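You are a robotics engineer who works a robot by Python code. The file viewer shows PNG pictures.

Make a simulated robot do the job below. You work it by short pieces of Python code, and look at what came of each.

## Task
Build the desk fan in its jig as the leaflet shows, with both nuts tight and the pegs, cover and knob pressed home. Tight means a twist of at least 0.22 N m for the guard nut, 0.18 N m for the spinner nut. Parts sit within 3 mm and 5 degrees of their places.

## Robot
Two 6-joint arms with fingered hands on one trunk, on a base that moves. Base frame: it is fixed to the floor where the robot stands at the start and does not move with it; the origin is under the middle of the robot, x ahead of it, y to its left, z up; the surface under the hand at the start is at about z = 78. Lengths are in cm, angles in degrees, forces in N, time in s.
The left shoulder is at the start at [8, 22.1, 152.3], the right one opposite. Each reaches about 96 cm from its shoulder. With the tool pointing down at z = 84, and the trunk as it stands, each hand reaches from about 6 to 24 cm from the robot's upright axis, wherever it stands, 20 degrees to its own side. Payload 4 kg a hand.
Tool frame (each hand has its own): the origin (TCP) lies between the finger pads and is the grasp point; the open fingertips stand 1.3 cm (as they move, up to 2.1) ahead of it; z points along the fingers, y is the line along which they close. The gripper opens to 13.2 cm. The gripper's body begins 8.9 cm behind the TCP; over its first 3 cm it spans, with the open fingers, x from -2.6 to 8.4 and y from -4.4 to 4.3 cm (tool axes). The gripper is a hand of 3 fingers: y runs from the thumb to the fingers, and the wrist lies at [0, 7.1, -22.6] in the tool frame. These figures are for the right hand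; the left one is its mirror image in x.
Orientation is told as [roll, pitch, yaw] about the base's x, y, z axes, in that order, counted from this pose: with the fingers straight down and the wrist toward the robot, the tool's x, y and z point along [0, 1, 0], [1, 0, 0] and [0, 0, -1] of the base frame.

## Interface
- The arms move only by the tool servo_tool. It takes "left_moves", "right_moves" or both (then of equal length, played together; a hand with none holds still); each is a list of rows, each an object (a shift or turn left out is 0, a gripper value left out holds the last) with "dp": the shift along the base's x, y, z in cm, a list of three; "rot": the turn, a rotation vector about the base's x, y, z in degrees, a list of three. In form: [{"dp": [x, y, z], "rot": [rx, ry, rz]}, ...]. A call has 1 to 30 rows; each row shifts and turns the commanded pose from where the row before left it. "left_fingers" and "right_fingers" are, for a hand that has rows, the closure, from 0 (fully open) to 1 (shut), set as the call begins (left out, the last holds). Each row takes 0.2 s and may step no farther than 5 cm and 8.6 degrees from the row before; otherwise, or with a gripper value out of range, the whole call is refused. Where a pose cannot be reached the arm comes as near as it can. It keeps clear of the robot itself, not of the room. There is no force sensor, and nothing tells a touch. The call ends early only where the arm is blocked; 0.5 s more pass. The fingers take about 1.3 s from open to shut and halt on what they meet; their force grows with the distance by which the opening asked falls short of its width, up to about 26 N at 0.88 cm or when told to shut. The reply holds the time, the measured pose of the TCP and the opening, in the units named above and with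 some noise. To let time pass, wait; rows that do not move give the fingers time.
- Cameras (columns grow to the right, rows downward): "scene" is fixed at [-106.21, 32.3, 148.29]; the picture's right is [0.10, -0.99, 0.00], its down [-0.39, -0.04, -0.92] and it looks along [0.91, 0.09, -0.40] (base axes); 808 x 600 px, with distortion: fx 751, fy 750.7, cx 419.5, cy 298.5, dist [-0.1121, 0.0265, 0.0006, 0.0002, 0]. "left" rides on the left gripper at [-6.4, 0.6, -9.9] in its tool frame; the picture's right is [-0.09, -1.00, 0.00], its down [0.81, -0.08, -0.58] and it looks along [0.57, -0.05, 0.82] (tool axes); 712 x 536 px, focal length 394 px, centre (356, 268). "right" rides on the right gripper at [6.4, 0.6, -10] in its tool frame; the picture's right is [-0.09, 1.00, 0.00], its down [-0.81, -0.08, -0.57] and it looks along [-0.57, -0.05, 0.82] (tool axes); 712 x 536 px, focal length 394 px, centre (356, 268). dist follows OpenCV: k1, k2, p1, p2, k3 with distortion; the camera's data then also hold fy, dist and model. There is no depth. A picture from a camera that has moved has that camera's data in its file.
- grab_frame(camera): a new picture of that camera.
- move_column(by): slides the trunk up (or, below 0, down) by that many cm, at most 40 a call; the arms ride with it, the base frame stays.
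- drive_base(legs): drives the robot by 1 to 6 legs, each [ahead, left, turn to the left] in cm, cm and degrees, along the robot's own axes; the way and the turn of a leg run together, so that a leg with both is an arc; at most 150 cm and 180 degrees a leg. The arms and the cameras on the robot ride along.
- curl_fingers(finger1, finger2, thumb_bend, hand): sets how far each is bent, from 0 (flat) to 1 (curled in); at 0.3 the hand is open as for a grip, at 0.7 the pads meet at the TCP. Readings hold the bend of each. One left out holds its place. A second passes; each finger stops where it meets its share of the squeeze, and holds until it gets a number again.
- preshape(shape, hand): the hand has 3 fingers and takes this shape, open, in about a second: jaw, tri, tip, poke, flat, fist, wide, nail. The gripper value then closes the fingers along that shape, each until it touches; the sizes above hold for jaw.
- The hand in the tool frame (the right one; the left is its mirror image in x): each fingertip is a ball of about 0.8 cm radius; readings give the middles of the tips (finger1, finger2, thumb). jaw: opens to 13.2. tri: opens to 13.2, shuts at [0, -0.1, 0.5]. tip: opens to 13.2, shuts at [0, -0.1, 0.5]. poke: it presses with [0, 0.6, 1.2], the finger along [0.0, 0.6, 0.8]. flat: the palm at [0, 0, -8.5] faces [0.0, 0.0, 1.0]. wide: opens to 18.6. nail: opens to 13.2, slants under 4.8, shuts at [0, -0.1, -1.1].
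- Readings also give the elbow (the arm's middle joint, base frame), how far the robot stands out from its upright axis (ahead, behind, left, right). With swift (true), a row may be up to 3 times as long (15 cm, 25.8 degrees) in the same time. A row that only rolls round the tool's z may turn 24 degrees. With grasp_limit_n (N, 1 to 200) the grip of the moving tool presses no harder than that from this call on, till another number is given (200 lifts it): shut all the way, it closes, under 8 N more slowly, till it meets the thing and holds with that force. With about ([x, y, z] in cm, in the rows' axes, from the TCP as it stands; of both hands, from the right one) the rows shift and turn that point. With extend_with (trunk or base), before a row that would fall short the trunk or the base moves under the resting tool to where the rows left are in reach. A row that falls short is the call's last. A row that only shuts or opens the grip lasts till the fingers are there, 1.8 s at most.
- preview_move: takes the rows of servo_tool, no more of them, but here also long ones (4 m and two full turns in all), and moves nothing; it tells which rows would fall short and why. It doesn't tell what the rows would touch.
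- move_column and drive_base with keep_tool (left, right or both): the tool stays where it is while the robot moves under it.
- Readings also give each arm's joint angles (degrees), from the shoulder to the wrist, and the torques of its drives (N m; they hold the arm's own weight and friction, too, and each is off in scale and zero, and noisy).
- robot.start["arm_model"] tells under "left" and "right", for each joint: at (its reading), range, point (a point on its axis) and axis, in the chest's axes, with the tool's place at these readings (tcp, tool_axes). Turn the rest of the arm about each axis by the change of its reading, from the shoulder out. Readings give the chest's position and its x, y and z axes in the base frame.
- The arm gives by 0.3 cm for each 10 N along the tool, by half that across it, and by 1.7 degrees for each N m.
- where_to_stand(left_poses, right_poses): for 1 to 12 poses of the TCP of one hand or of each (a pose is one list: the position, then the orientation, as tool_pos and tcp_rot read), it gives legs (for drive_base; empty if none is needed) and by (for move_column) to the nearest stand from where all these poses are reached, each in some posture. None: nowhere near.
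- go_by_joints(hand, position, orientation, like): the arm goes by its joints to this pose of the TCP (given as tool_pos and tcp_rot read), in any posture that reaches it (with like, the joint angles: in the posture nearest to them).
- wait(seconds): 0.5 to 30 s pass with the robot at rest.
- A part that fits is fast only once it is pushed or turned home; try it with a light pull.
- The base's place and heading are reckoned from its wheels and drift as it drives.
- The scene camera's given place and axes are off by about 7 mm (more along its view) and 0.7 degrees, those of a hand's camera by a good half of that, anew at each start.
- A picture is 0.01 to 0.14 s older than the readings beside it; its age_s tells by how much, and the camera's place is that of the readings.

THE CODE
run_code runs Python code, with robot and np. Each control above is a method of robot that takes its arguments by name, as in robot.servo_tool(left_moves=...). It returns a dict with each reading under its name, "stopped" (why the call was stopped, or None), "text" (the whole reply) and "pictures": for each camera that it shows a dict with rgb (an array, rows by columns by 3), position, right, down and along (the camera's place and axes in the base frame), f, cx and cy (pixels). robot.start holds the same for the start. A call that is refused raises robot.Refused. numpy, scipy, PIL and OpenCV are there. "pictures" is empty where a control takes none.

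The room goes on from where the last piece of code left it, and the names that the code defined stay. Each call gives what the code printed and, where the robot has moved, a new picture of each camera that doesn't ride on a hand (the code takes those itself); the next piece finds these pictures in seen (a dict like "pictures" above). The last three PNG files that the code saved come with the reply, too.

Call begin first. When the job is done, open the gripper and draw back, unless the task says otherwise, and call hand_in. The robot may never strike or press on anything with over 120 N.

Request:
begin()

```text
The code runs in /workdir/runs/start0.
t: 0.0
left_tool_pos: [8.98, 64.5, 98.58]
left_tcp_rot: [-0.1, 0.1, 0.0]
left_opening: 13.21
left_shape: jaw
left_bend: [0.3, 0.3, 0.3]
left_fingertips: [[-1.19, 7.4, 0.48], [1.2, 7.35, 0.52], [-0.01, -7.46, 0.37]]
left_joint angles: [79.6, 8.2, 0.0, 97.4, -41.7, -108.5, -92.3]
left_joint torques: [-0.1, 10.96, 0.38, 6.54, -0.39, 0.04, 0.05]
left_elbow: [9.47, 30.94, 115.71]
right_tool_pos: [61.27, 3.19, 98.56]
right_tcp_rot: [-0.1, 0.1, 0.0]
right_opening: 13.19
right_shape: jaw
right_bend: [0.3, 0.3, 0.3]
right_fingertips: [[1.21, 7.37, 0.51], [-1.13, 7.38, 0.49], [0.01, -7.54, 0.35]]
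right_joint angles: [-22.6, 55.5, 0.0, 19.0, 15.4, -111.5, 23.4]
right_joint torques: [0.5, 25.47, 0.54, 7.82, 0.29, -0.5, -0.13]
right_elbow: [38.39, -9.43, 134.32]
trunk travel left (down, up): [-77.5, 6.5]
robot x, y, heading: [-0.1, -0.07, -0.2]
stands out: [74.7, 29.0, 68.7, 31.2]
chest position: [0.27, 0.26, 152.27]
chest axes: [[1.0, 0.0, -0.0022], [0.0, 1.0, -0.0017], [0.0022, 0.0017, 1.0]]
at 0 s; pictures: scene
```

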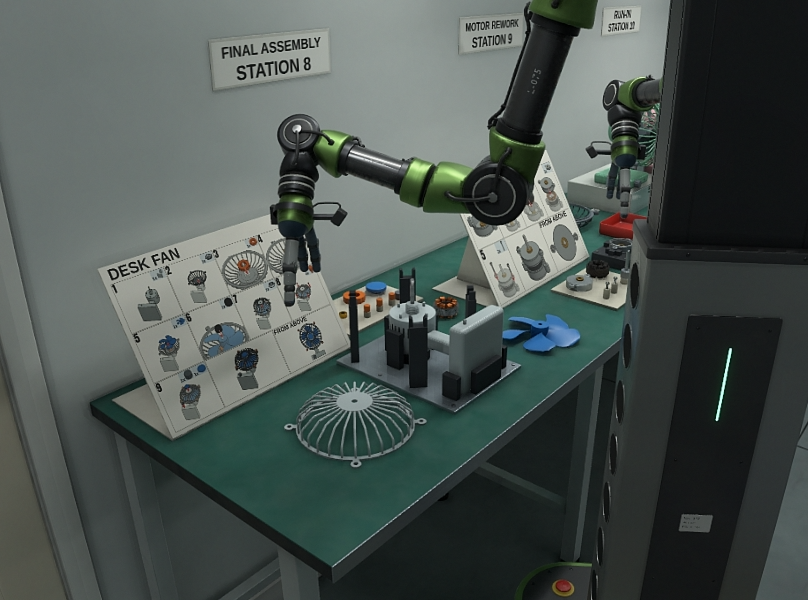

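```python
from PIL import Image
import cv2, json
print(robot.start.keys())
print(robot.start['arm_model'])
for c in ['left','right','scene']:
    r=robot.grab_frame(camera=c)
    p=r['pictures'][c]
    print(c,{k:v for k,v in p.items() if k!='rgb'})
    im=Image.fromarray(p['rgb'])
    if c=='scene': im=im.crop((80,180,640,500)).resize((1680,960),Image.LANCZOS)
    im.save(f'{c}.png')
print(r['text'])
```

```text
dict_keys(['stopped', 'text', 't', 'left_tool_pos', 'left_tcp_rot', 'left_opening', 'left_shape', 'left_bend', 'left_fingertips', 'left_joint angles', 'left_joint torques', 'left_elbow', 'right_tool_pos', 'right_tcp_rot', 'right_opening', 'right_shape', 'right_bend', 'right_fingertips', 'right_joint angles', 'right_joint torques', 'right_elbow', 'trunk travel left (down, up)', 'robot x, y, heading', 'stands out', 'chest position', 'chest axes', 'pictures', 'arm_model'])
{'left': {'at': [79.55, 8.18, 0.0, 97.36, -41.73, -108.49, -92.27], 'range': [[-107.0, 107.0], [-66.0, 124.0], [0.0, 0.0], [2.0, 147.0], [-164.0, 164.0], [-115.0, 115.0], [-172.0, 172.0]], 'point': [[7.64, 21.81, 10.43], [7.66, 21.83, 0.07], [7.97, 23.42, -11.06], [9.39, 30.83, -36.49], [11.49, 42.2, -37.19], [15.54, 64.22, -30.92], [11.05, 64.24, -36.29]], 'axis': [[-0.0022, -0.0017, 1.0], [0.9834, -0.1813, 0.0019], [0.0, 0.0, 0.0], [0.9834, -0.1813, 0.0019], [-0.1741, -0.947, -0.2699], [0.7677, 0.0411, -0.6395], [0.6401, -0.0018, 0.7683]], 'slides': [False, False, False, False, False, False, False], 'tcp': [8.54, 64.28, -53.5], 'tool_axes': [[0.0, 1.0, 0.0023], [1.0, 0.0, 0.0035], [0.0035, 0.0023, -1.0]]}, 'right': {'at': [-22.61, 55.46, 0.0, 19.03, 15.41, -111.46, 23.45], 'range': [[-107.0, 107.0], [-66.0, 124.0], [0.0, 0.0], [2.0, 147.0], [-164.0, 164.0], [-115.0, 115.0], [-172.0, 172.0]], 'point':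 [[7.64, -22.36, 10.35], [7.66, -22.34, -0.01], [16.23, -18.77, -6.36], [38.2, -9.61, -18.05], [47.01, -5.93, -24.61], [67.72, 2.69, -30.77], [63.23, 2.71, -36.15]], 'axis': [[0.0022, 0.0017, -1.0], [0.3845, -0.9231, -0.0007], [0.0, 0.0, 0.0], [0.3845, -0.9231, -0.0007], [0.8901, 0.3709, -0.2648], [0.3056, -0.9169, -0.2569], [-0.6403, 0.0017, -0.7681]], 'slides': [False, False, False, False, False, False, False], 'tcp': [60.72, 2.75, -53.35], 'tool_axes': [[0.0, 1.0, 0.0023], [1.0, 0.0, 0.0032], [0.0032, 0.0023, -1.0]]}}
left {'position': array([  9.64,  58.2 , 108.32]), 'right': array([-0.9958, -0.0918,  0.0011]), 'down': array([-0.0746,  0.8154,  0.5741]), 'along': array([-0.0537,  0.5716, -0.8188]), 'f': 394.3, 'cx': 356.0, 'cy': 268.0, 'age_s': 0.048}
right {'position': array([ 61.86,   9.66, 108.57]), 'right': array([ 9.957e-01, -9.250e-02, -9.000e-04]), 'down': array([-0.075 , -0.8133,  0.5769]), 'along': array([-0.0541, -0.5743, -0.8168]), 'f': 394.3, 'cx': 356.0, 'cy': 268.0, 'age_s': 0.027}
scene {'position': array([-106.21,   32.3 ,  148.29]), 'right': array([ 0.1026, -0.9947,  0.    ]), 'down': array([-0.3948, -0.0407, -0.9179]), 'along': array([ 0.913 ,  0.0942, -0.3969]), 'f': 751.0, 'cx': 419.5, 'cy': 298.5, 'fy': 750.7, 'dist': array([-0.1121,  0.0265,  0.0006,  0.0002,  0.    ]), 'model': 'radial', 'age_s': 0.063}
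taken
at 0 s; pictures: left.png, right.png, scene.png
```

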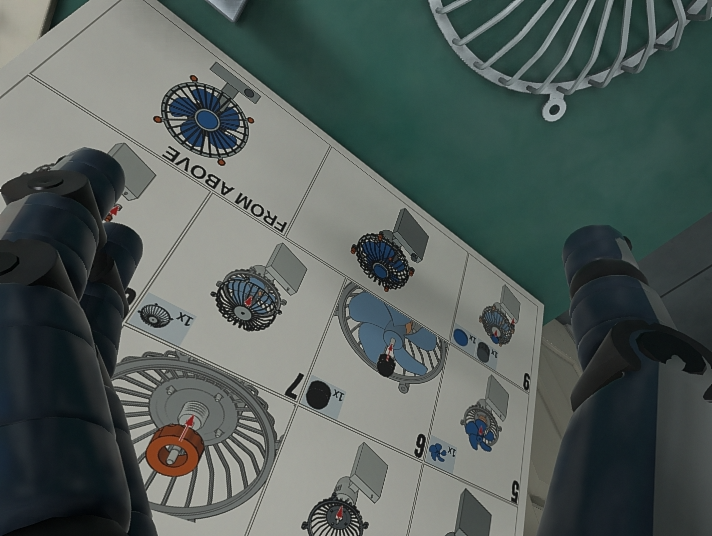

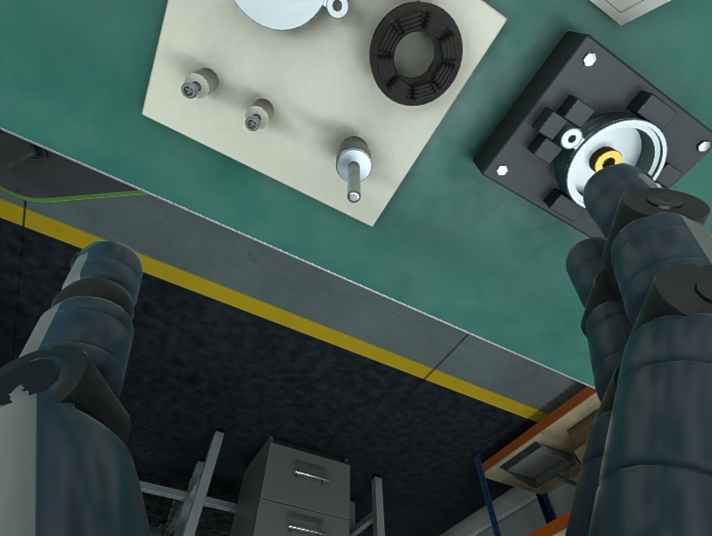

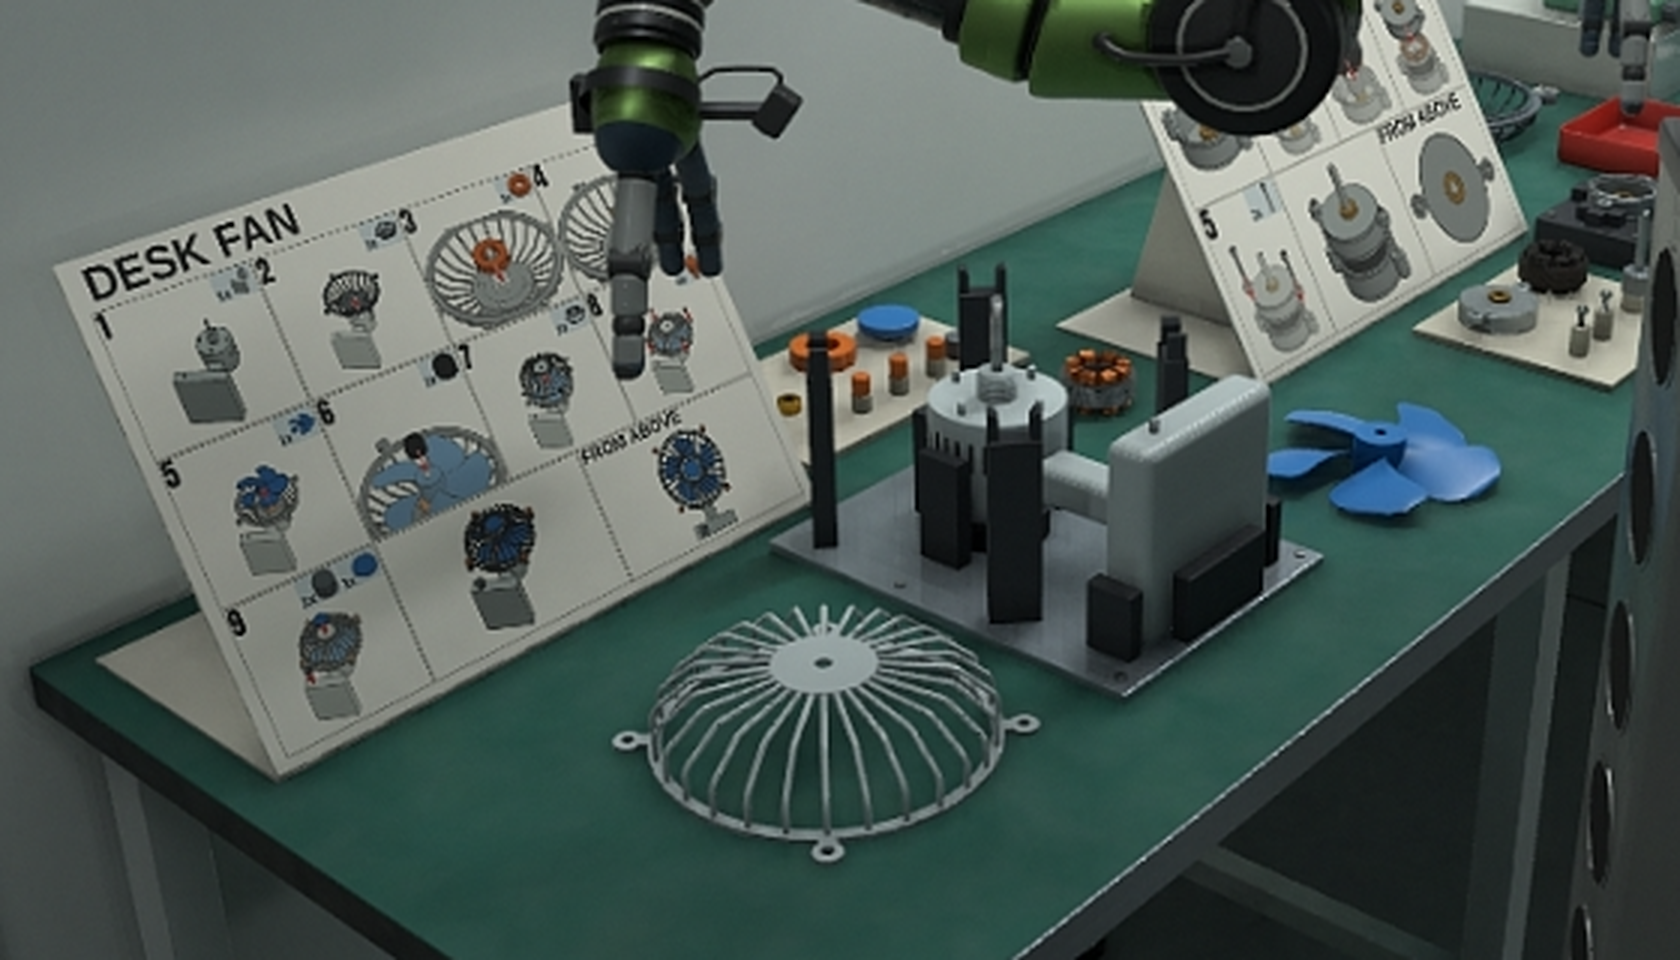

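```python
from scipy.spatial.transform import Rotation as Rot
import time
np.set_printoptions(precision=2,suppress=True,linewidth=160)
R0=np.array([[0,1,0],[1,0,0],[0,0,-1]],float).T  # columns: tool axes
def rpy2R(rpy): return Rot.from_euler('xyz',rpy,degrees=True).as_matrix()@R0
def R2rpy(R): return Rot.from_matrix(R@R0.T).as_euler('xyz',degrees=True)
def ray(p,u,v):
    if 'dist' in p and p.get('dist') is not None:
        K=np.array([[p['f'],0,p['cx']],[0,p.get('fy',p['f']),p['cy']],[0,0,1]])
        x,y=cv2.undistortPoints(np.array([[[u,v]]],float),K,np.array(p['dist']))[0,0]
    else:
        x,y=(u-p['cx'])/p['f'],(v-p['cy'])/p['f']
    d=p['along']+x*p['right']+y*p['down']
    return np.array(p['position']),d/np.linalg.norm(d)
def onz(p,u,v,z):
    o,d=ray(p,u,v); return o+d*(z-o[2])/d[2]
def proj(p,X):
    X=np.atleast_2d(X)-p['position']
    c=np.stack([X@p['right'],X@p['down'],X@p['along']],1)
    if 'dist' in p and p.get('dist') is not None:
        K=np.array([[p['f'],0,p['cx']],[0,p.get('fy',p['f']),p['cy']],[0,0,1]])
        return cv2.projectPoints(c,np.zeros(3),np.zeros(3),K,np.array(p['dist']))[0][:,0]
    return np.stack([p['cx']+p['f']*c[:,0]/c[:,2],p['cy']+p['f']*c[:,1]/c[:,2]],1)
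def tri(obs):
    A=np.zeros((3,3));b=np.zeros(3)
    for p,u,v in obs:
        o,d=ray(p,u,v);M=np.eye(3)-np.outer(d,d);A+=M;b+=M@o
    X=np.linalg.solve(A,b)
    return X,[np.round(proj(p,X)[0]-[u,v],1) for p,u,v in obs]
S=r['pictures']['scene']
for n,(u,v,z) in dict(corner=(333,571,78),cornerback=(90,404,78),edge=(615,345,78),guard=(355,428,78),jig1=(455,412,78),jig2=(521,366,78),jig3=(337,362,78),blade=(543,338,78),tray=(370,310,78),leafl=(172,439,78),leafr=(350,346,78),guard2=(578,217,78),stator=(447,312,78),leaf2=(499,306,78),leaf2r=(589,258,78)).items():
    print(n,onz(S,u,v,z))
Image.fromarray(S['rgb']).crop((500,120,700,330)).resize((1200,1260),Image.LANCZOS).save('a.png')
Image.fromarray(S['rgb']).crop((320,250,540,420)).resize((1320,1020),Image.LANCZOS).save('b.png')
```

```text
corner [-34.  51.  78.]
cornerback [  1.45 103.45  78.  ]
edge [35.45  6.1  78.  ]
guard [-0.52 54.17 78.  ]
jig1 [ 6.3  37.66 78.  ]
jig2 [24.41 25.81 78.  ]
jig3 [22.35 61.95 78.  ]
blade [37.28 20.93 78.  ]
tray [47.75 59.52 78.  ]
leafl [-7.36 83.92 78.  ]
leafr [29.49 60.69 78.  ]
guard2 [125.56   5.61  78.  ]
stator [48.45 42.   78.  ]
leaf2 [53.03 30.29 78.  ]
leaf2r [87.77  6.08 78.  ]
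at 0 s; pictures: a.png, b.png
```

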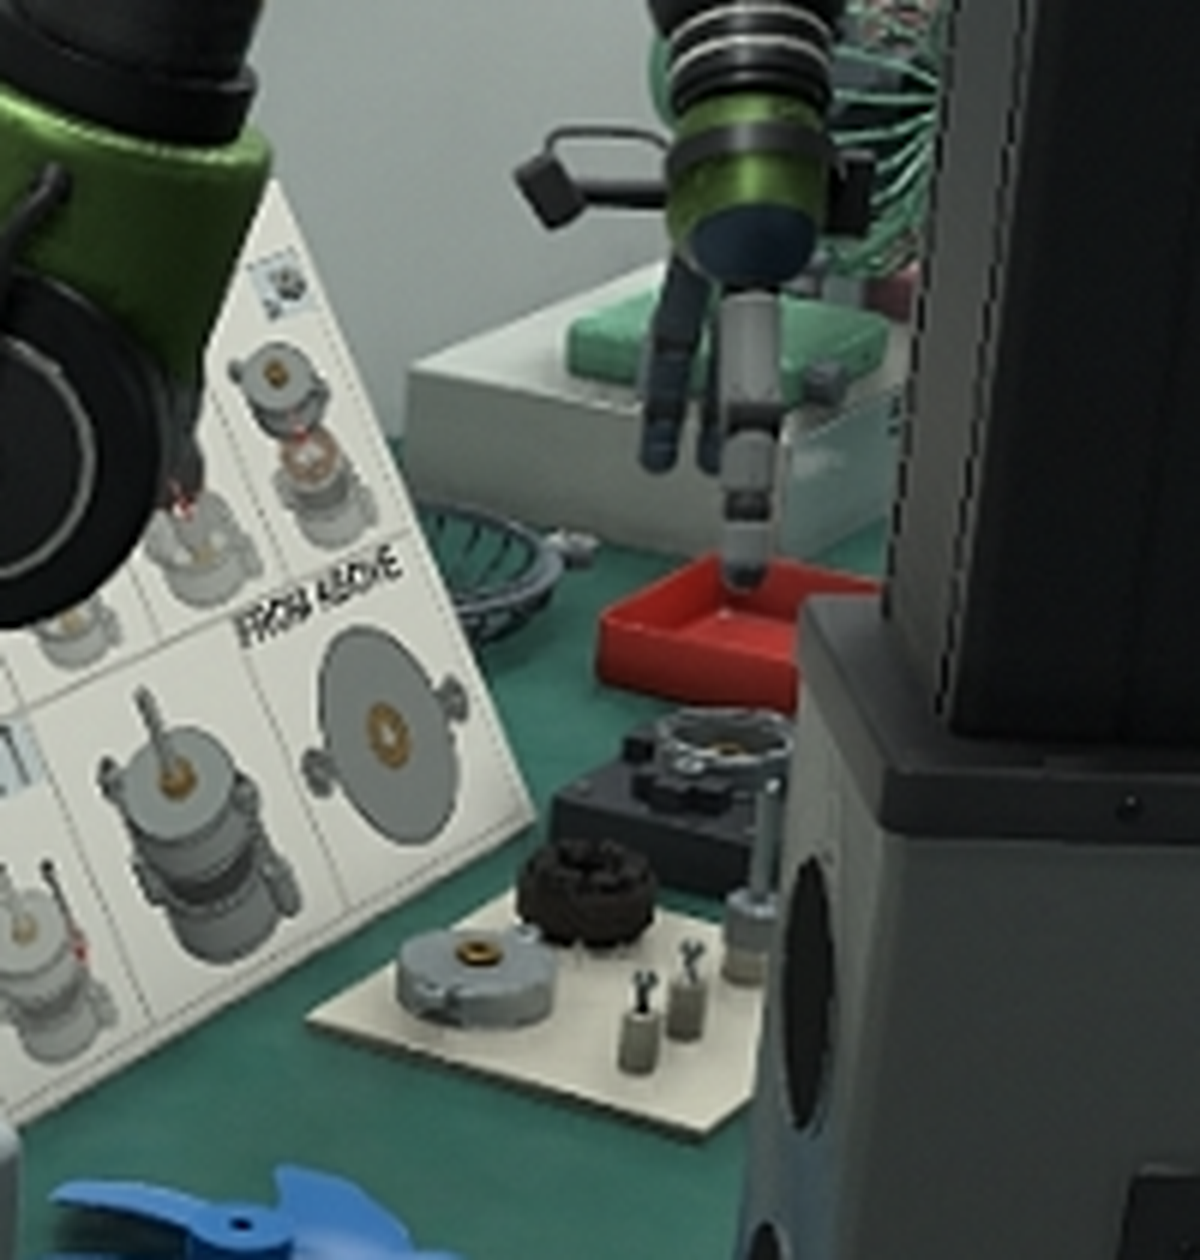

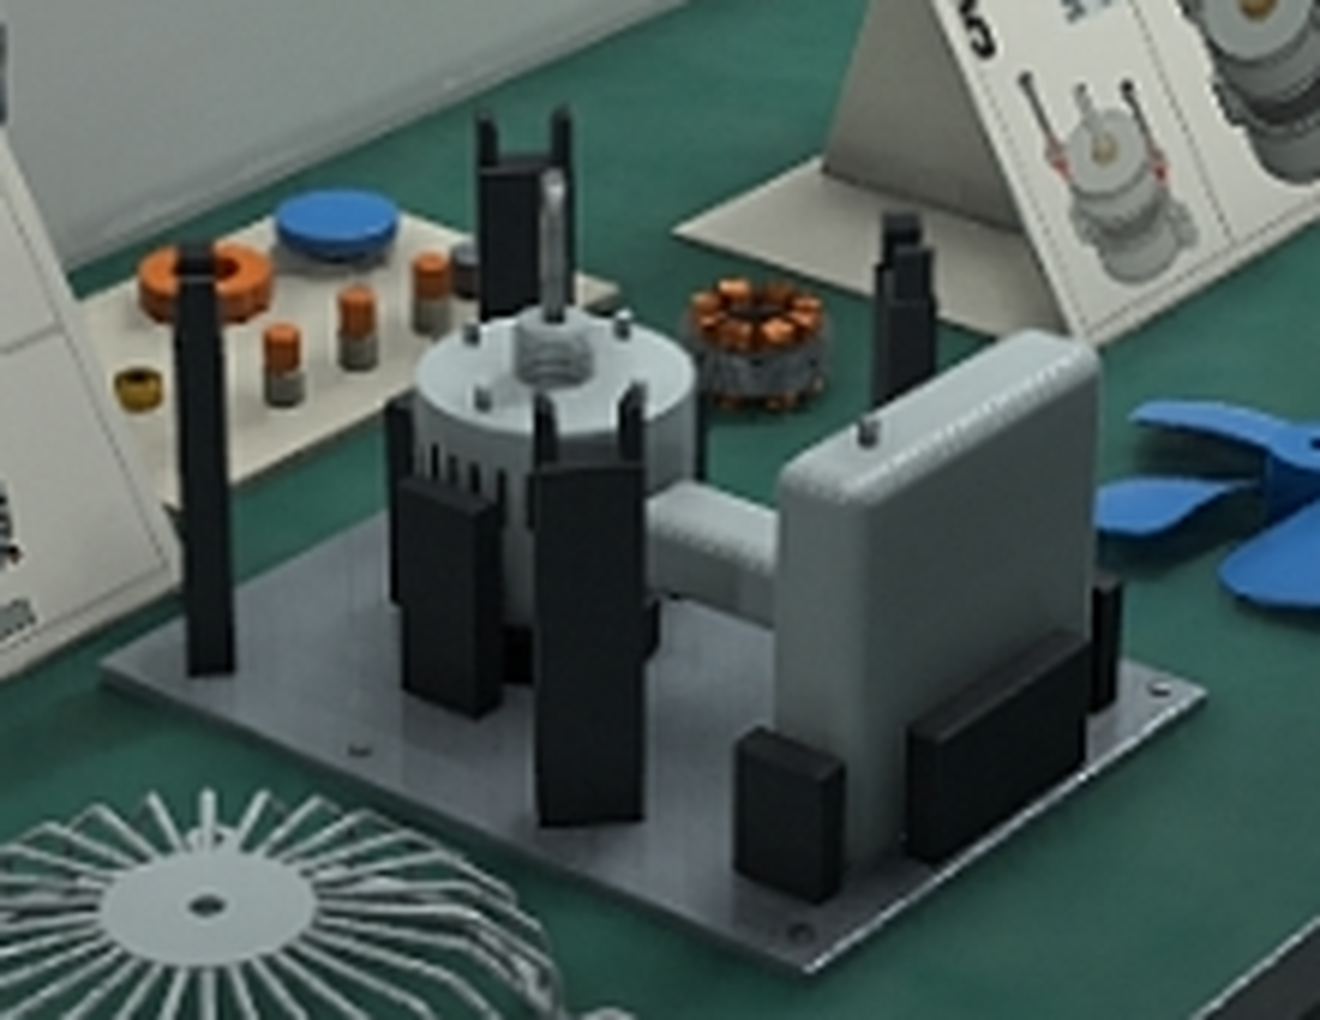

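```python
from scipy.optimize import least_squares
AM=robot.start['arm_model']
ST={k:v for k,v in robot.start.items() if k not in('pictures','arm_model')}
def upd(r):
    for k,v in r.items():
        if k!='pictures': ST[k]=v
    if r.get('stopped'): print('STOPPED:',r['stopped'])
    return r
def pose(h): return np.array(ST[h+'_tool_pos'],float),rpy2R(ST[h+'_tcp_rot'])
def fk(h,q,allp=False):
    m=AM[h];R=np.eye(3);t=np.zeros(3);pts=[]
    for i in range(7):
        a=np.array(m['axis'][i]);p=np.array(m['point'][i])
        pts.append(R@p+t)
        if np.linalg.norm(a)<.5: continue
        Ri=Rot.from_rotvec(a/np.linalg.norm(a)*np.radians(q[i]-m['at'][i])).as_matrix()
        t=R@(p-Ri@p)+t;R=R@Ri
    P=R@np.array(m['tcp'])+t;RR=R@np.array(m['tool_axes']).T
    return (P,RR,pts) if allp else (P,RR)
IDX=[0,1,3,4,5,6]
def ik(h,P,R,q0,chest=None):
    if chest is None: chest=(np.array(ST['chest position']),np.array(ST['chest axes']).T)
    c,A=chest;Pc=A.T@(np.array(P)-c);Rc=A.T@R
    rg=np.array(AM[h]['range'])[IDX]
    def f(x):
        q=np.zeros(7);q[IDX]=x;p,r=fk(h,q)
        return np.r_[p-Pc,Rot.from_matrix(r@Rc.T).as_rotvec()*30]
    s=least_squares(f,np.clip(np.array(q0,float)[IDX],rg[:,0]+.01,rg[:,1]-.01),bounds=(rg[:,0],rg[:,1]),max_nfev=60)
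    q=np.zeros(7);q[IDX]=s.x
    return q,np.linalg.norm(s.fun)
def Rz(a): return Rot.from_euler('z',a,degrees=True).as_matrix()
def rv(v): return Rot.from_rotvec(np.array(v,float),degrees=True).as_matrix()
for h in ['left','right']:
    print(fk(h,ST[h+'_joint angles'],True))
# reach survey with robot facing the bench (chest frame)
for h,sg in [('left',1)]:
  for cz in [152,142,132,122]:
    for pos in [(45,0,95),(55,0,95),(45,20,95),(55,20,95),(65,10,82)]:
        out=[]
        for yaw in range(-180,180,30):
            best=None
            for q0 in ([0,50,0,40,0,-100,0],[0,0,0,90,0,-100,90],[0,0,0,90,0,-100,-90],[0,30,0,60,150,100,0]):
                q,e=ik(h,pos,rpy2R([0,0,yaw]),q0,(np.array([0,0,cz]),np.eye(3)))
                if e<.1: best=q;break
            out.append('  -  ' if best is None else '%5.0f'%best[5])
        print(h,cz,pos,' '.join(out))
```

```text
(array([  8.52,  64.3 , -53.47]), array([[-0.,  1.,  0.],
       [ 1.,  0.,  0.],
       [ 0.,  0., -1.]]), [array([ 7.64, 21.81, 10.43]), array([ 7.66, 21.83,  0.07]), array([  7.97,  23.42, -11.06]), array([  9.38,  30.84, -36.49]), array([ 11.47,  42.22, -37.17]), array([ 15.5 ,  64.23, -30.88]), array([ 11.02,  64.25, -36.25])])
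(array([ 60.73,   2.75, -53.32]), array([[-0.,  1.,  0.],
       [ 1.,  0.,  0.],
       [ 0.,  0., -1.]]), [array([  7.64, -22.36,  10.35]), array([  7.66, -22.34,  -0.01]), array([ 16.23, -18.77,  -6.35]), array([ 38.21,  -9.61, -18.03]), array([ 47.03,  -5.93, -24.59]), array([ 67.74,   2.69, -30.74]), array([ 63.25,   2.7 , -36.12])])
left 152 (45, 0, 95)   -69   -85  -104   -     -     -     -     -    -103   -85   -69   -  
left 152 (55, 0, 95)   -64   -78   -95  -110   -     -     -    -114  -101   -84   -68   -  
left 152 (45, 20, 95)   -     -71   -89  -107   -     -     -     -     -    -104   -85   -68
left 152 (55, 20, 95)   -     -69   -85  -102   -     -     -     -     -    -100   -82   -67
left 152 (65, 10, 82)   -30   -42   -     -     -     -     -     -     -     -     -44   -32
left 142 (45, 0, 95)   -84   -99   -     -     -     -     -     -    -115   -98   -84   -  
left 142 (55, 0, 95)   -79   -91  -107   -     -     -     -     -    -113   -96   -82   -  
left 142 (45, 20, 95)   -     -86  -102   -     -     -     -     -     -     -     -99   -84
left 142 (55, 20, 95)   -     -84   -98  -114   -     -     -     -     -    -112   -95   -82
left 142 (65, 10, 82)   -51   -62   -77   -90   -     -     -     -     -90   -81   -65   -52
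left 132 (45, 0, 95)  -100  -111   -     -     -     -     -     -     -    -111  -100   -  
left 132 (55, 0, 95)   -93  -103   -     -     -     -     -     -     -    -108   -96   -  
left 132 (45, 20, 95)   -    -104   -     -     -     -     -     -     -     -    -113  -102
left 132 (55, 20, 95)   -     -99  -110   -     -     -     -     -     -     -    -108   -97
left 132 (65, 10, 82)   -67   -76   -91  -106   -     -     -     -    -109   -95   -79   -68
left 122 (45, 0, 95)   -     -     -     -     -     -     -     -     -     -     -     -  
left 122 (55, 0, 95)  -107  -114   -     -     -     -     -     -     -     -    -109   -  
left 122 (45, 20, 95)   -     -     -     -     -     -     -     -     -     -     -     -  
left 122 (55, 20, 95)   -    -113   -     -     -     -     -     -     -     -     -    -112
left 122 (65, 10, 82)   -82   -89  -102   -     -     -     -     -     -    -106   -92   -83
at 0 s; pictures: none, as the robot has not moved
```

```python
CAM={'left':dict(p=np.array([-6.4,0.6,-9.9]),R=np.array([[-0.09,-1,0],[0.81,-0.08,-0.58],[0.57,-0.05,0.82]]).T),
     'right':dict(p=np.array([6.4,0.6,-10]),R=np.array([[-0.09,1,0],[-0.81,-0.08,-0.57],[-0.57,-0.05,0.82]]).T)}
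CMD={h:pose(h) for h in['left','right']}
def rows_to(P0,Ra,P,R,step=3.0,rstep=6.0):
    d=np.array(P,float)-P0; w=Rot.from_matrix(R@Ra.T).as_rotvec(degrees=True)
    n=int(max(1,np.ceil(np.linalg.norm(d)/step-1e-6),np.ceil(np.linalg.norm(w)/rstep-1e-6)))
    return [dict(dp=(d/n).tolist(),rot=(w/n).tolist()) for _ in range(n)]
def show(h):
    print(h,ST[h+'_tool_pos'],ST[h+'_tcp_rot'],'open',ST[h+'_opening'],'q',ST[h+'_joint angles'],'t',ST['t'])
def move(h,P=None,R=None,step=3.0,rstep=6.0,check=True,quiet=False,**kw):
    P0,Ra=pose(h)
    if P is None: P=P0
    if R is None: R=Ra
    R=np.array(R,float)
    if R.shape==(3,): R=rpy2R(R)
    rows=rows_to(P0,Ra,P,R,step,rstep)
    if check and len(rows)<=30:
        pv=robot.preview_move(**{h+'_moves':rows})
        if check=='print': print(pv['text'])
    for i in range(0,len(rows),30):
        r=upd(robot.servo_tool(**{h+'_moves':rows[i:i+30]},**kw))
        if r.get('stopped'): print(r['text'][:400]); break
    if not quiet: show(h)
    return r
PICS={}
def snap(c,name=None,rot=0,scale=1.5,save=True):
    r=robot.grab_frame(camera=c);p=r['pictures'][c]
    name=name or c
    p['pose']=pose(c) if c!='scene' else None
    PICS[name]=p
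    if save:
        im=Image.fromarray(p['rgb'])
        if rot: im=im.rotate(rot,expand=True)
        im.resize((int(im.width*scale),int(im.height*scale)),Image.LANCZOS).save(name+'.png')
    return p
def campose(h,target,az,el,dist):
    # camera looks at target, heading az, el degrees below horizontal; upside-down picture
    a=np.array([np.cos(np.radians(az))*np.cos(np.radians(el)),np.sin(np.radians(az))*np.cos(np.radians(el)),-np.sin(np.radians(el))])
    rt=np.array([-np.sin(np.radians(az)),np.cos(np.radians(az)),0]); dn=np.cross(a,rt)
    Rc=np.stack([rt,dn,a],1);U,_,V=np.linalg.svd(CAM[h]['R']);R=Rc@(U@V).T
    return np.array(target)-dist*a-R@CAM[h]['p'],R
P,R=campose('left',(14.5,78,90),57,38,36);print(P,R2rpy(R))
print(ik('left',P,R,ST['left_joint angles']))
print(robot.preview_move(left_moves=rows_to(*pose('left'),P,R))['text'])
```

```text
[  3.93  61.79 104.55] [ 16.73   1.67 -38.02]
(array([  93.7 ,   -9.75,    0.  ,  125.17,  -21.06,  -76.05, -128.07]), np.float64(2.346992697424337e-10))
every row is in reach
left fingertips at the last pose, as now bent (base frame): [[9.0, 56.4, 103.5], [10.5, 58.2, 104.2], [-2.0, 66.5, 104.3]]
at 0 s; pictures: scene
```

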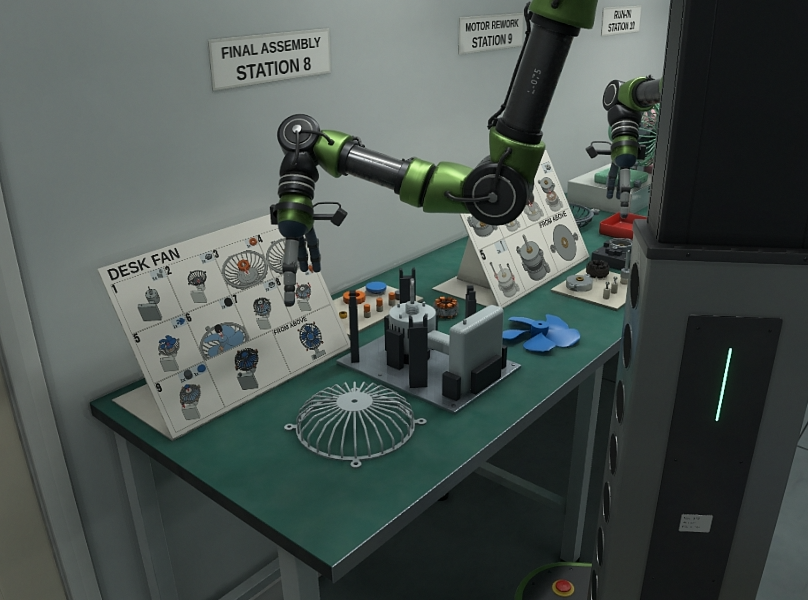

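```python
move('left',P,R)
upd(robot.preshape(shape='wide',hand='left'))
p=snap('left','leaf1',rot=180,scale=2.2)
```

```text
left [3.76, 61.87, 104.39] [16.7, 1.7, -38.0] open 13.21 q [94.4, -9.9, 0.0, 125.4, -20.7, -75.8, -128.6] t 2.8
at 4 s; pictures: scene, leaf1.png
```

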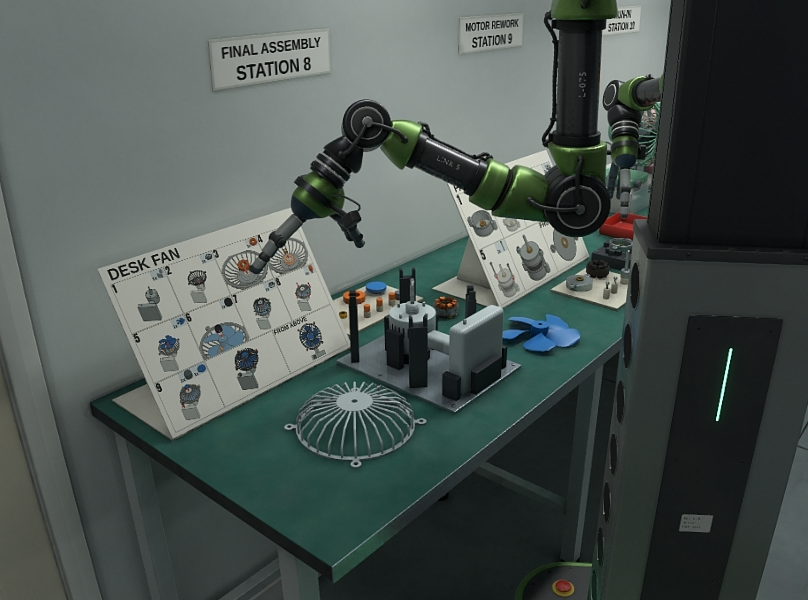

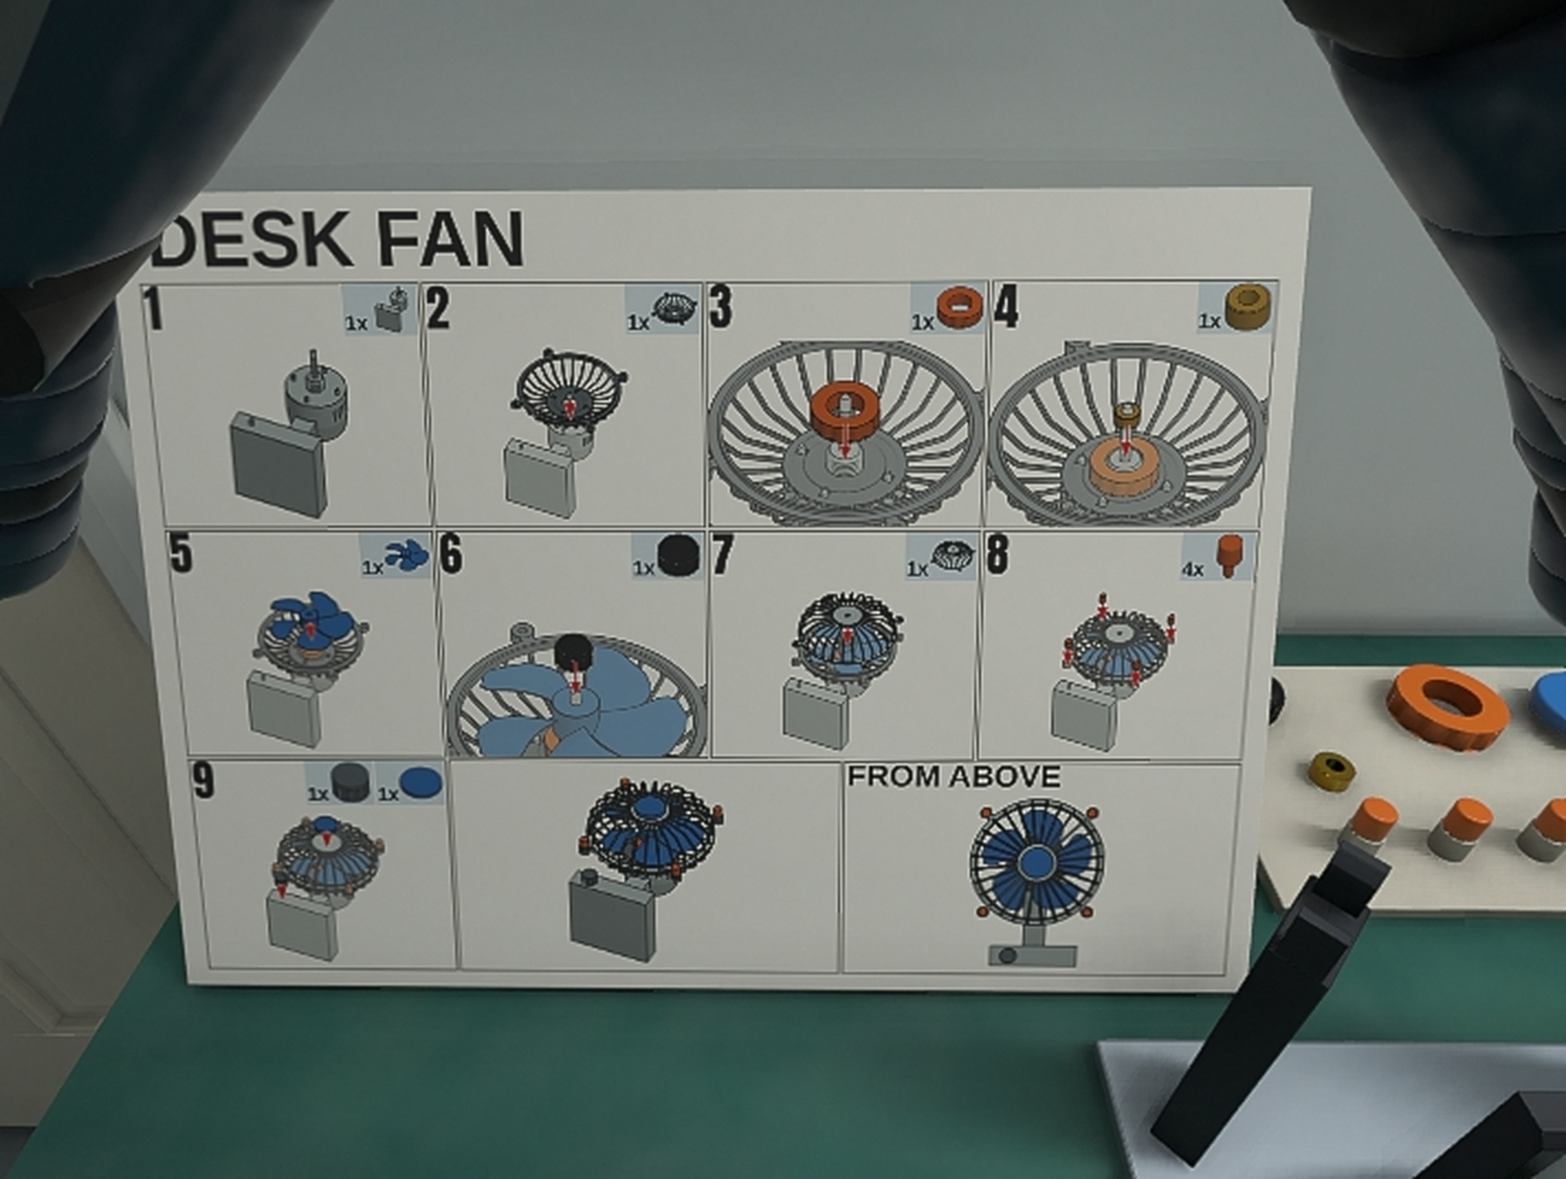

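```python
P,R=campose('left',(19,77,94),57,33,26);print(P,R2rpy(R),ik('left',P,R,ST['left_joint angles']))
move('left',P,R)
p=snap('left','leaf2',rot=180,scale=2.2)
P,R=campose('left',(10,83,92),57,33,26);print(P,R2rpy(R),ik('left',P,R,ST['left_joint angles']))
```

```text
[ 12.35  66.82 101.36] [ 21.71   2.1  -37.86] (array([  80.97,   -5.38,    0.  ,  114.27,  -28.25,  -71.53, -111.31]), np.float64(1.6154861345243254e-14))
left [12.49, 66.68, 101.43] [21.8, 2.0, -38.0] open 18.39 q [81.1, -5.9, 0.0, 115.1, -27.9, -71.6, -111.5] t 5.2
[ 3.35 72.82 99.36] [ 21.71   2.1  -37.86] (array([  95.39,    2.69,    0.  ,  102.14,  -19.32,  -62.22, -123.25]), np.float64(8.862394732234261e-14))
at 5 s; pictures: scene, leaf2.png
```

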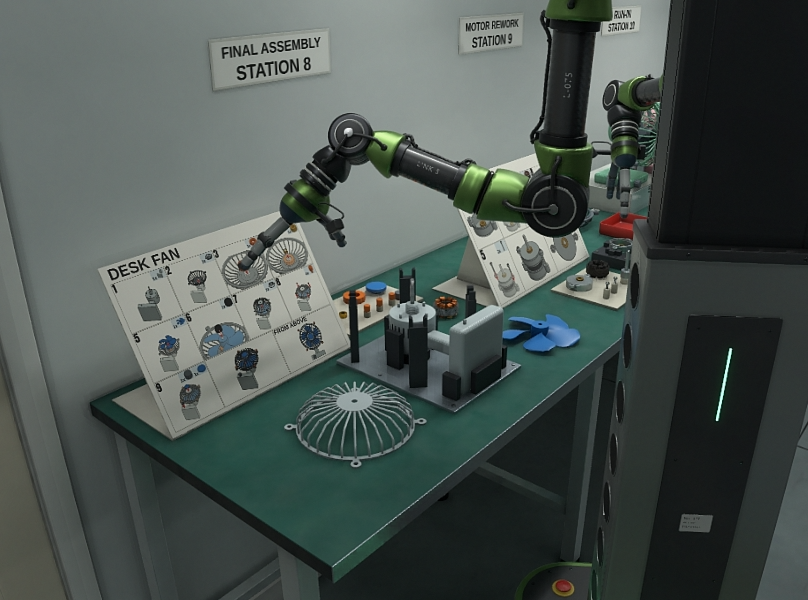

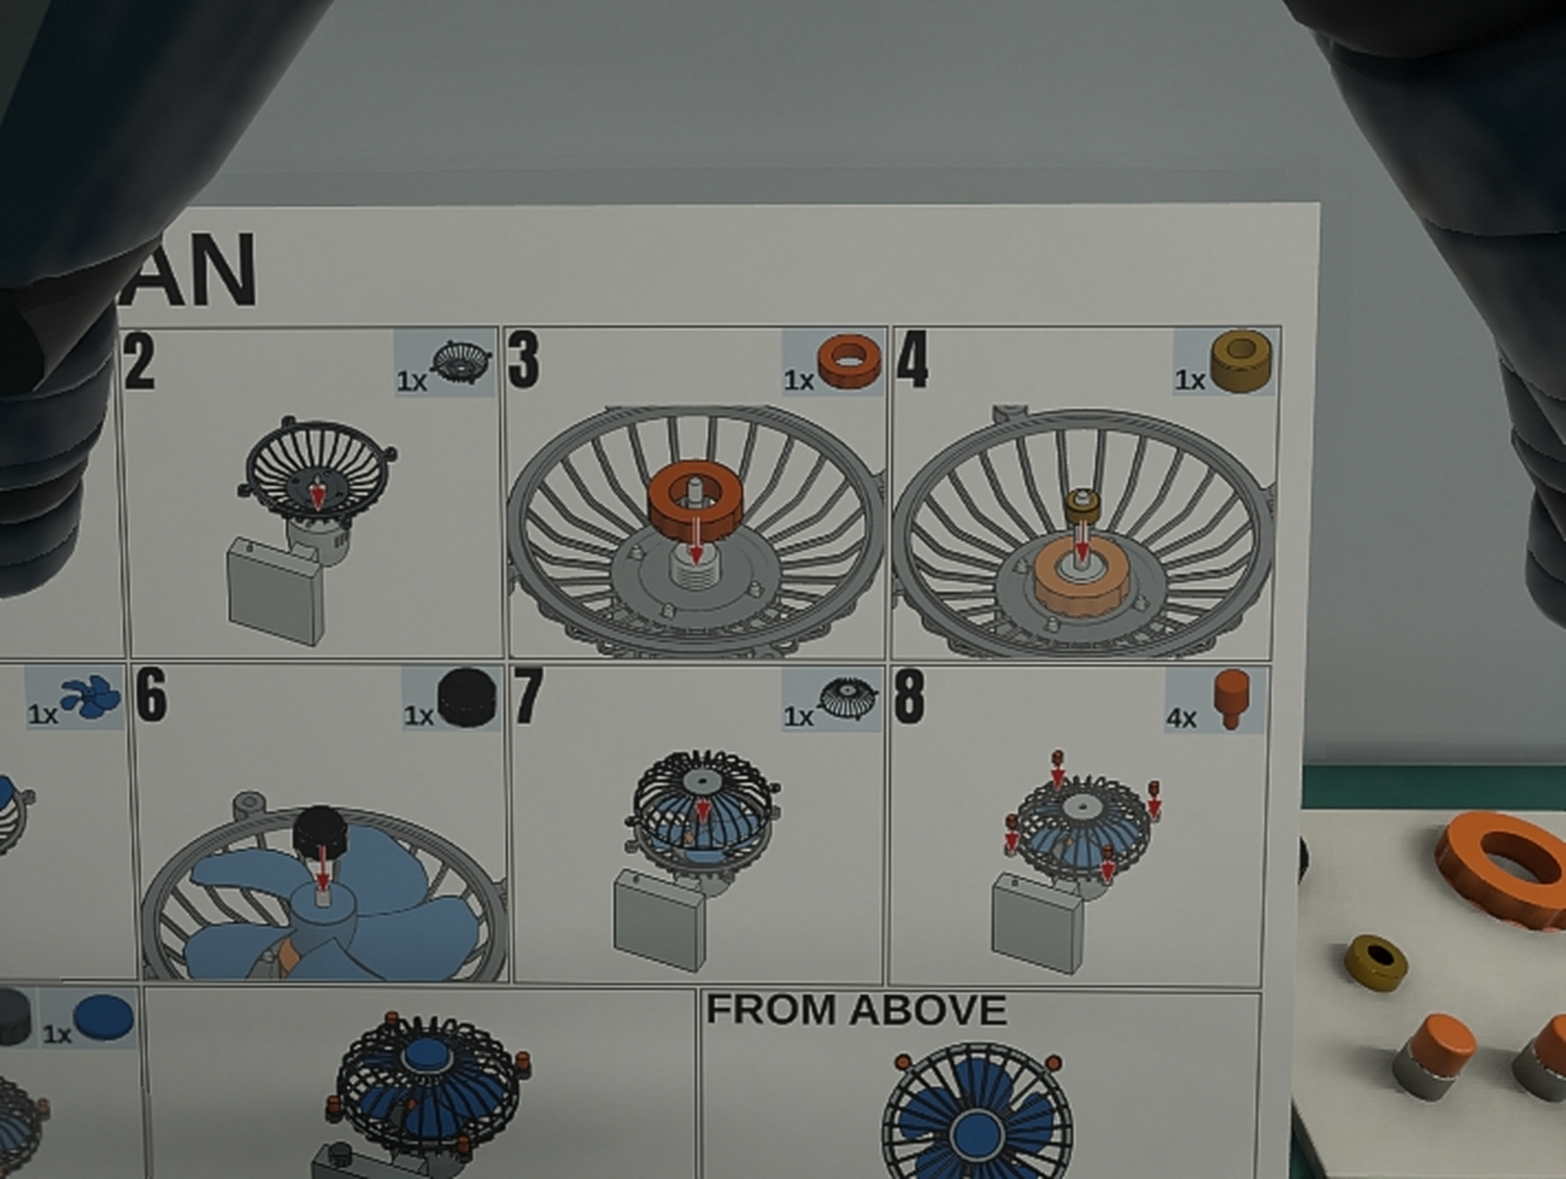

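```python
move('left',pose('left')[0]+[0,-5,12])
P,R=campose('left',(38,52,80),30,62,50);print(P,R2rpy(R),ik('left',P,R,ST['left_joint angles']))
P2,R2=campose('right',(115,0,80),5,42,75);print(P2,R2rpy(R2),ik('right',P2,R2,ST['right_joint angles']))
print(robot.preview_move(left_moves=rows_to(*pose('left'),P,R))['text'])
print(robot.preview_move(right_moves=rows_to(*pose('right'),P2,R2))['text'])
```

```text
left [12.2, 61.89, 113.45] [22.0, 2.1, -38.0] open 18.39 q [79.9, -5.5, 0.0, 136.4, -27.1, -91.2, -120.7] t 6.7
[ 22.1   42.86 113.52] [ -7.17  -0.52 -65.26] (array([  40.53,  -11.51,    0.  ,  143.79,  -45.05, -115.  , -135.24]), np.float64(1.704978919503741))
[ 67.97  -4.15 121.89] [-12.98   1.33 100.12] (array([-24.95,  81.44,   0.  ,   2.  , -43.33, -96.06, -70.27]), np.float64(9.704790422413312))
left hand would fall short: row 7, 8 (row 7: joint 5 at its end (1 is at the shoulder); short by 0.4 cm and 1.0 degrees; the last pose is in reach with the trunk moved by 5.0 cm; with extend_with the robot looks for a place from which the rows are in reach)
left fingertips at the last pose, as now bent (base frame): [[25.6, 33.1, 115.0], [27.8, 34.1, 114.7], [18.2, 52.0, 114.8]]
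right hand would fall short: row 2, 3, 4, 6, 7, 8, 9, 10, 11, 12, 13, 14, 15, 16, 17 (row 2: joint 5 at its end (1 is at the shoulder); short by 1.5 cm and 6.0 degrees; another posture of the arm reaches the last pose; with extend_with the robot looks for a place from which the rows are in reach)
right fingertips at the last pose, as now bent (base frame): [[65.2, 2.7, 121.1], [67.5, 3.1, 121.6], [69.0, -11.8, 121.8]]
at 7 s; pictures: scene
```

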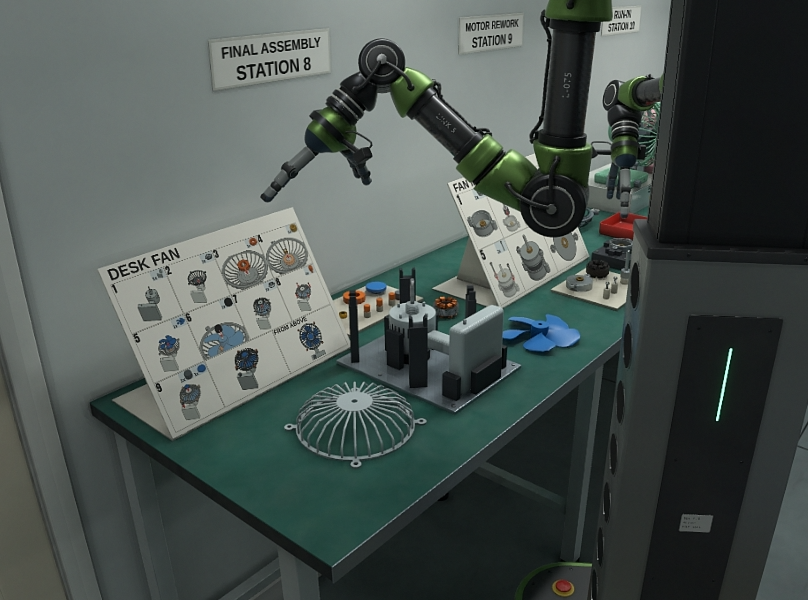

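```python
upd(robot.move_column(by=6));show('left');show('right');print(ST['chest position'])
P,R=campose('left',(38,52,80),30,55,50);print(P,R2rpy(R),ik('left',P,R,ST['left_joint angles']))
for az,el,d in [(5,25,75),(0,25,80),(-5,20,70),(5,15,75)]:
    P2,R2=campose('right',(115,0,85),az,el,d);print(P2,R2rpy(R2),ik('right',P2,R2,ST['right_joint angles']))
move('left',P,R)
p=snap('left','ov1',rot=180,scale=2.2)
```

```text
left [12.33, 61.78, 119.39] [21.9, 1.9, -38.0] open 18.39 q [79.9, -5.4, 0.0, 136.4, -27.1, -91.4, -120.8] t 8.1
right [61.16, 3.22, 104.51] [-0.1, 0.2, 0.0] open 13.19 q [-22.7, 56.3, 0.0, 17.1, 15.3, -110.5, 23.2] t 8.1
[0.35, 0.31, 158.29]
[ 18.69  40.89 111.04] [ -0.2    0.13 -65.29] (array([  41.85,  -28.36,    0.  ,  141.7 ,  -38.45,  -97.53, -117.92]), np.float64(4.5110246948296653e-10))
[ 57.82  -5.04 111.26] [-29.93   2.77  99.51] (array([-35.04,  59.84,   0.  ,   2.  , -54.87, -87.98, -33.97]), np.float64(16.570259607928982))
[ 53.07  -0.03 113.37] [-29.93   2.77  94.51] (array([-43.7 ,  61.24,   0.  ,   2.  , -51.06, -99.62, -26.57]), np.float64(16.79956602747697))
[ 60.43   4.74 104.45] [-34.92   3.15  89.25] (array([-41.46,  23.75,   0.  ,  67.6 , -53.52, -98.25, -40.44]), np.float64(1.981251502140198e-13))
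[ 54.15  -5.36 100.89] [-39.92   3.51  98.96] (array([-36.24,  -0.25,   0.  ,  91.48, -56.42, -83.43, -45.89]), np.float64(6.38972937752825e-11))
left [17.46, 45.35, 112.63] [4.3, 1.7, -59.6] open 18.39 q [53.4, -25.5, 0.0, 142.8, -36.2, -93.5, -121.6] t 10.1
at 10 s; pictures: scene, ov1.png
```

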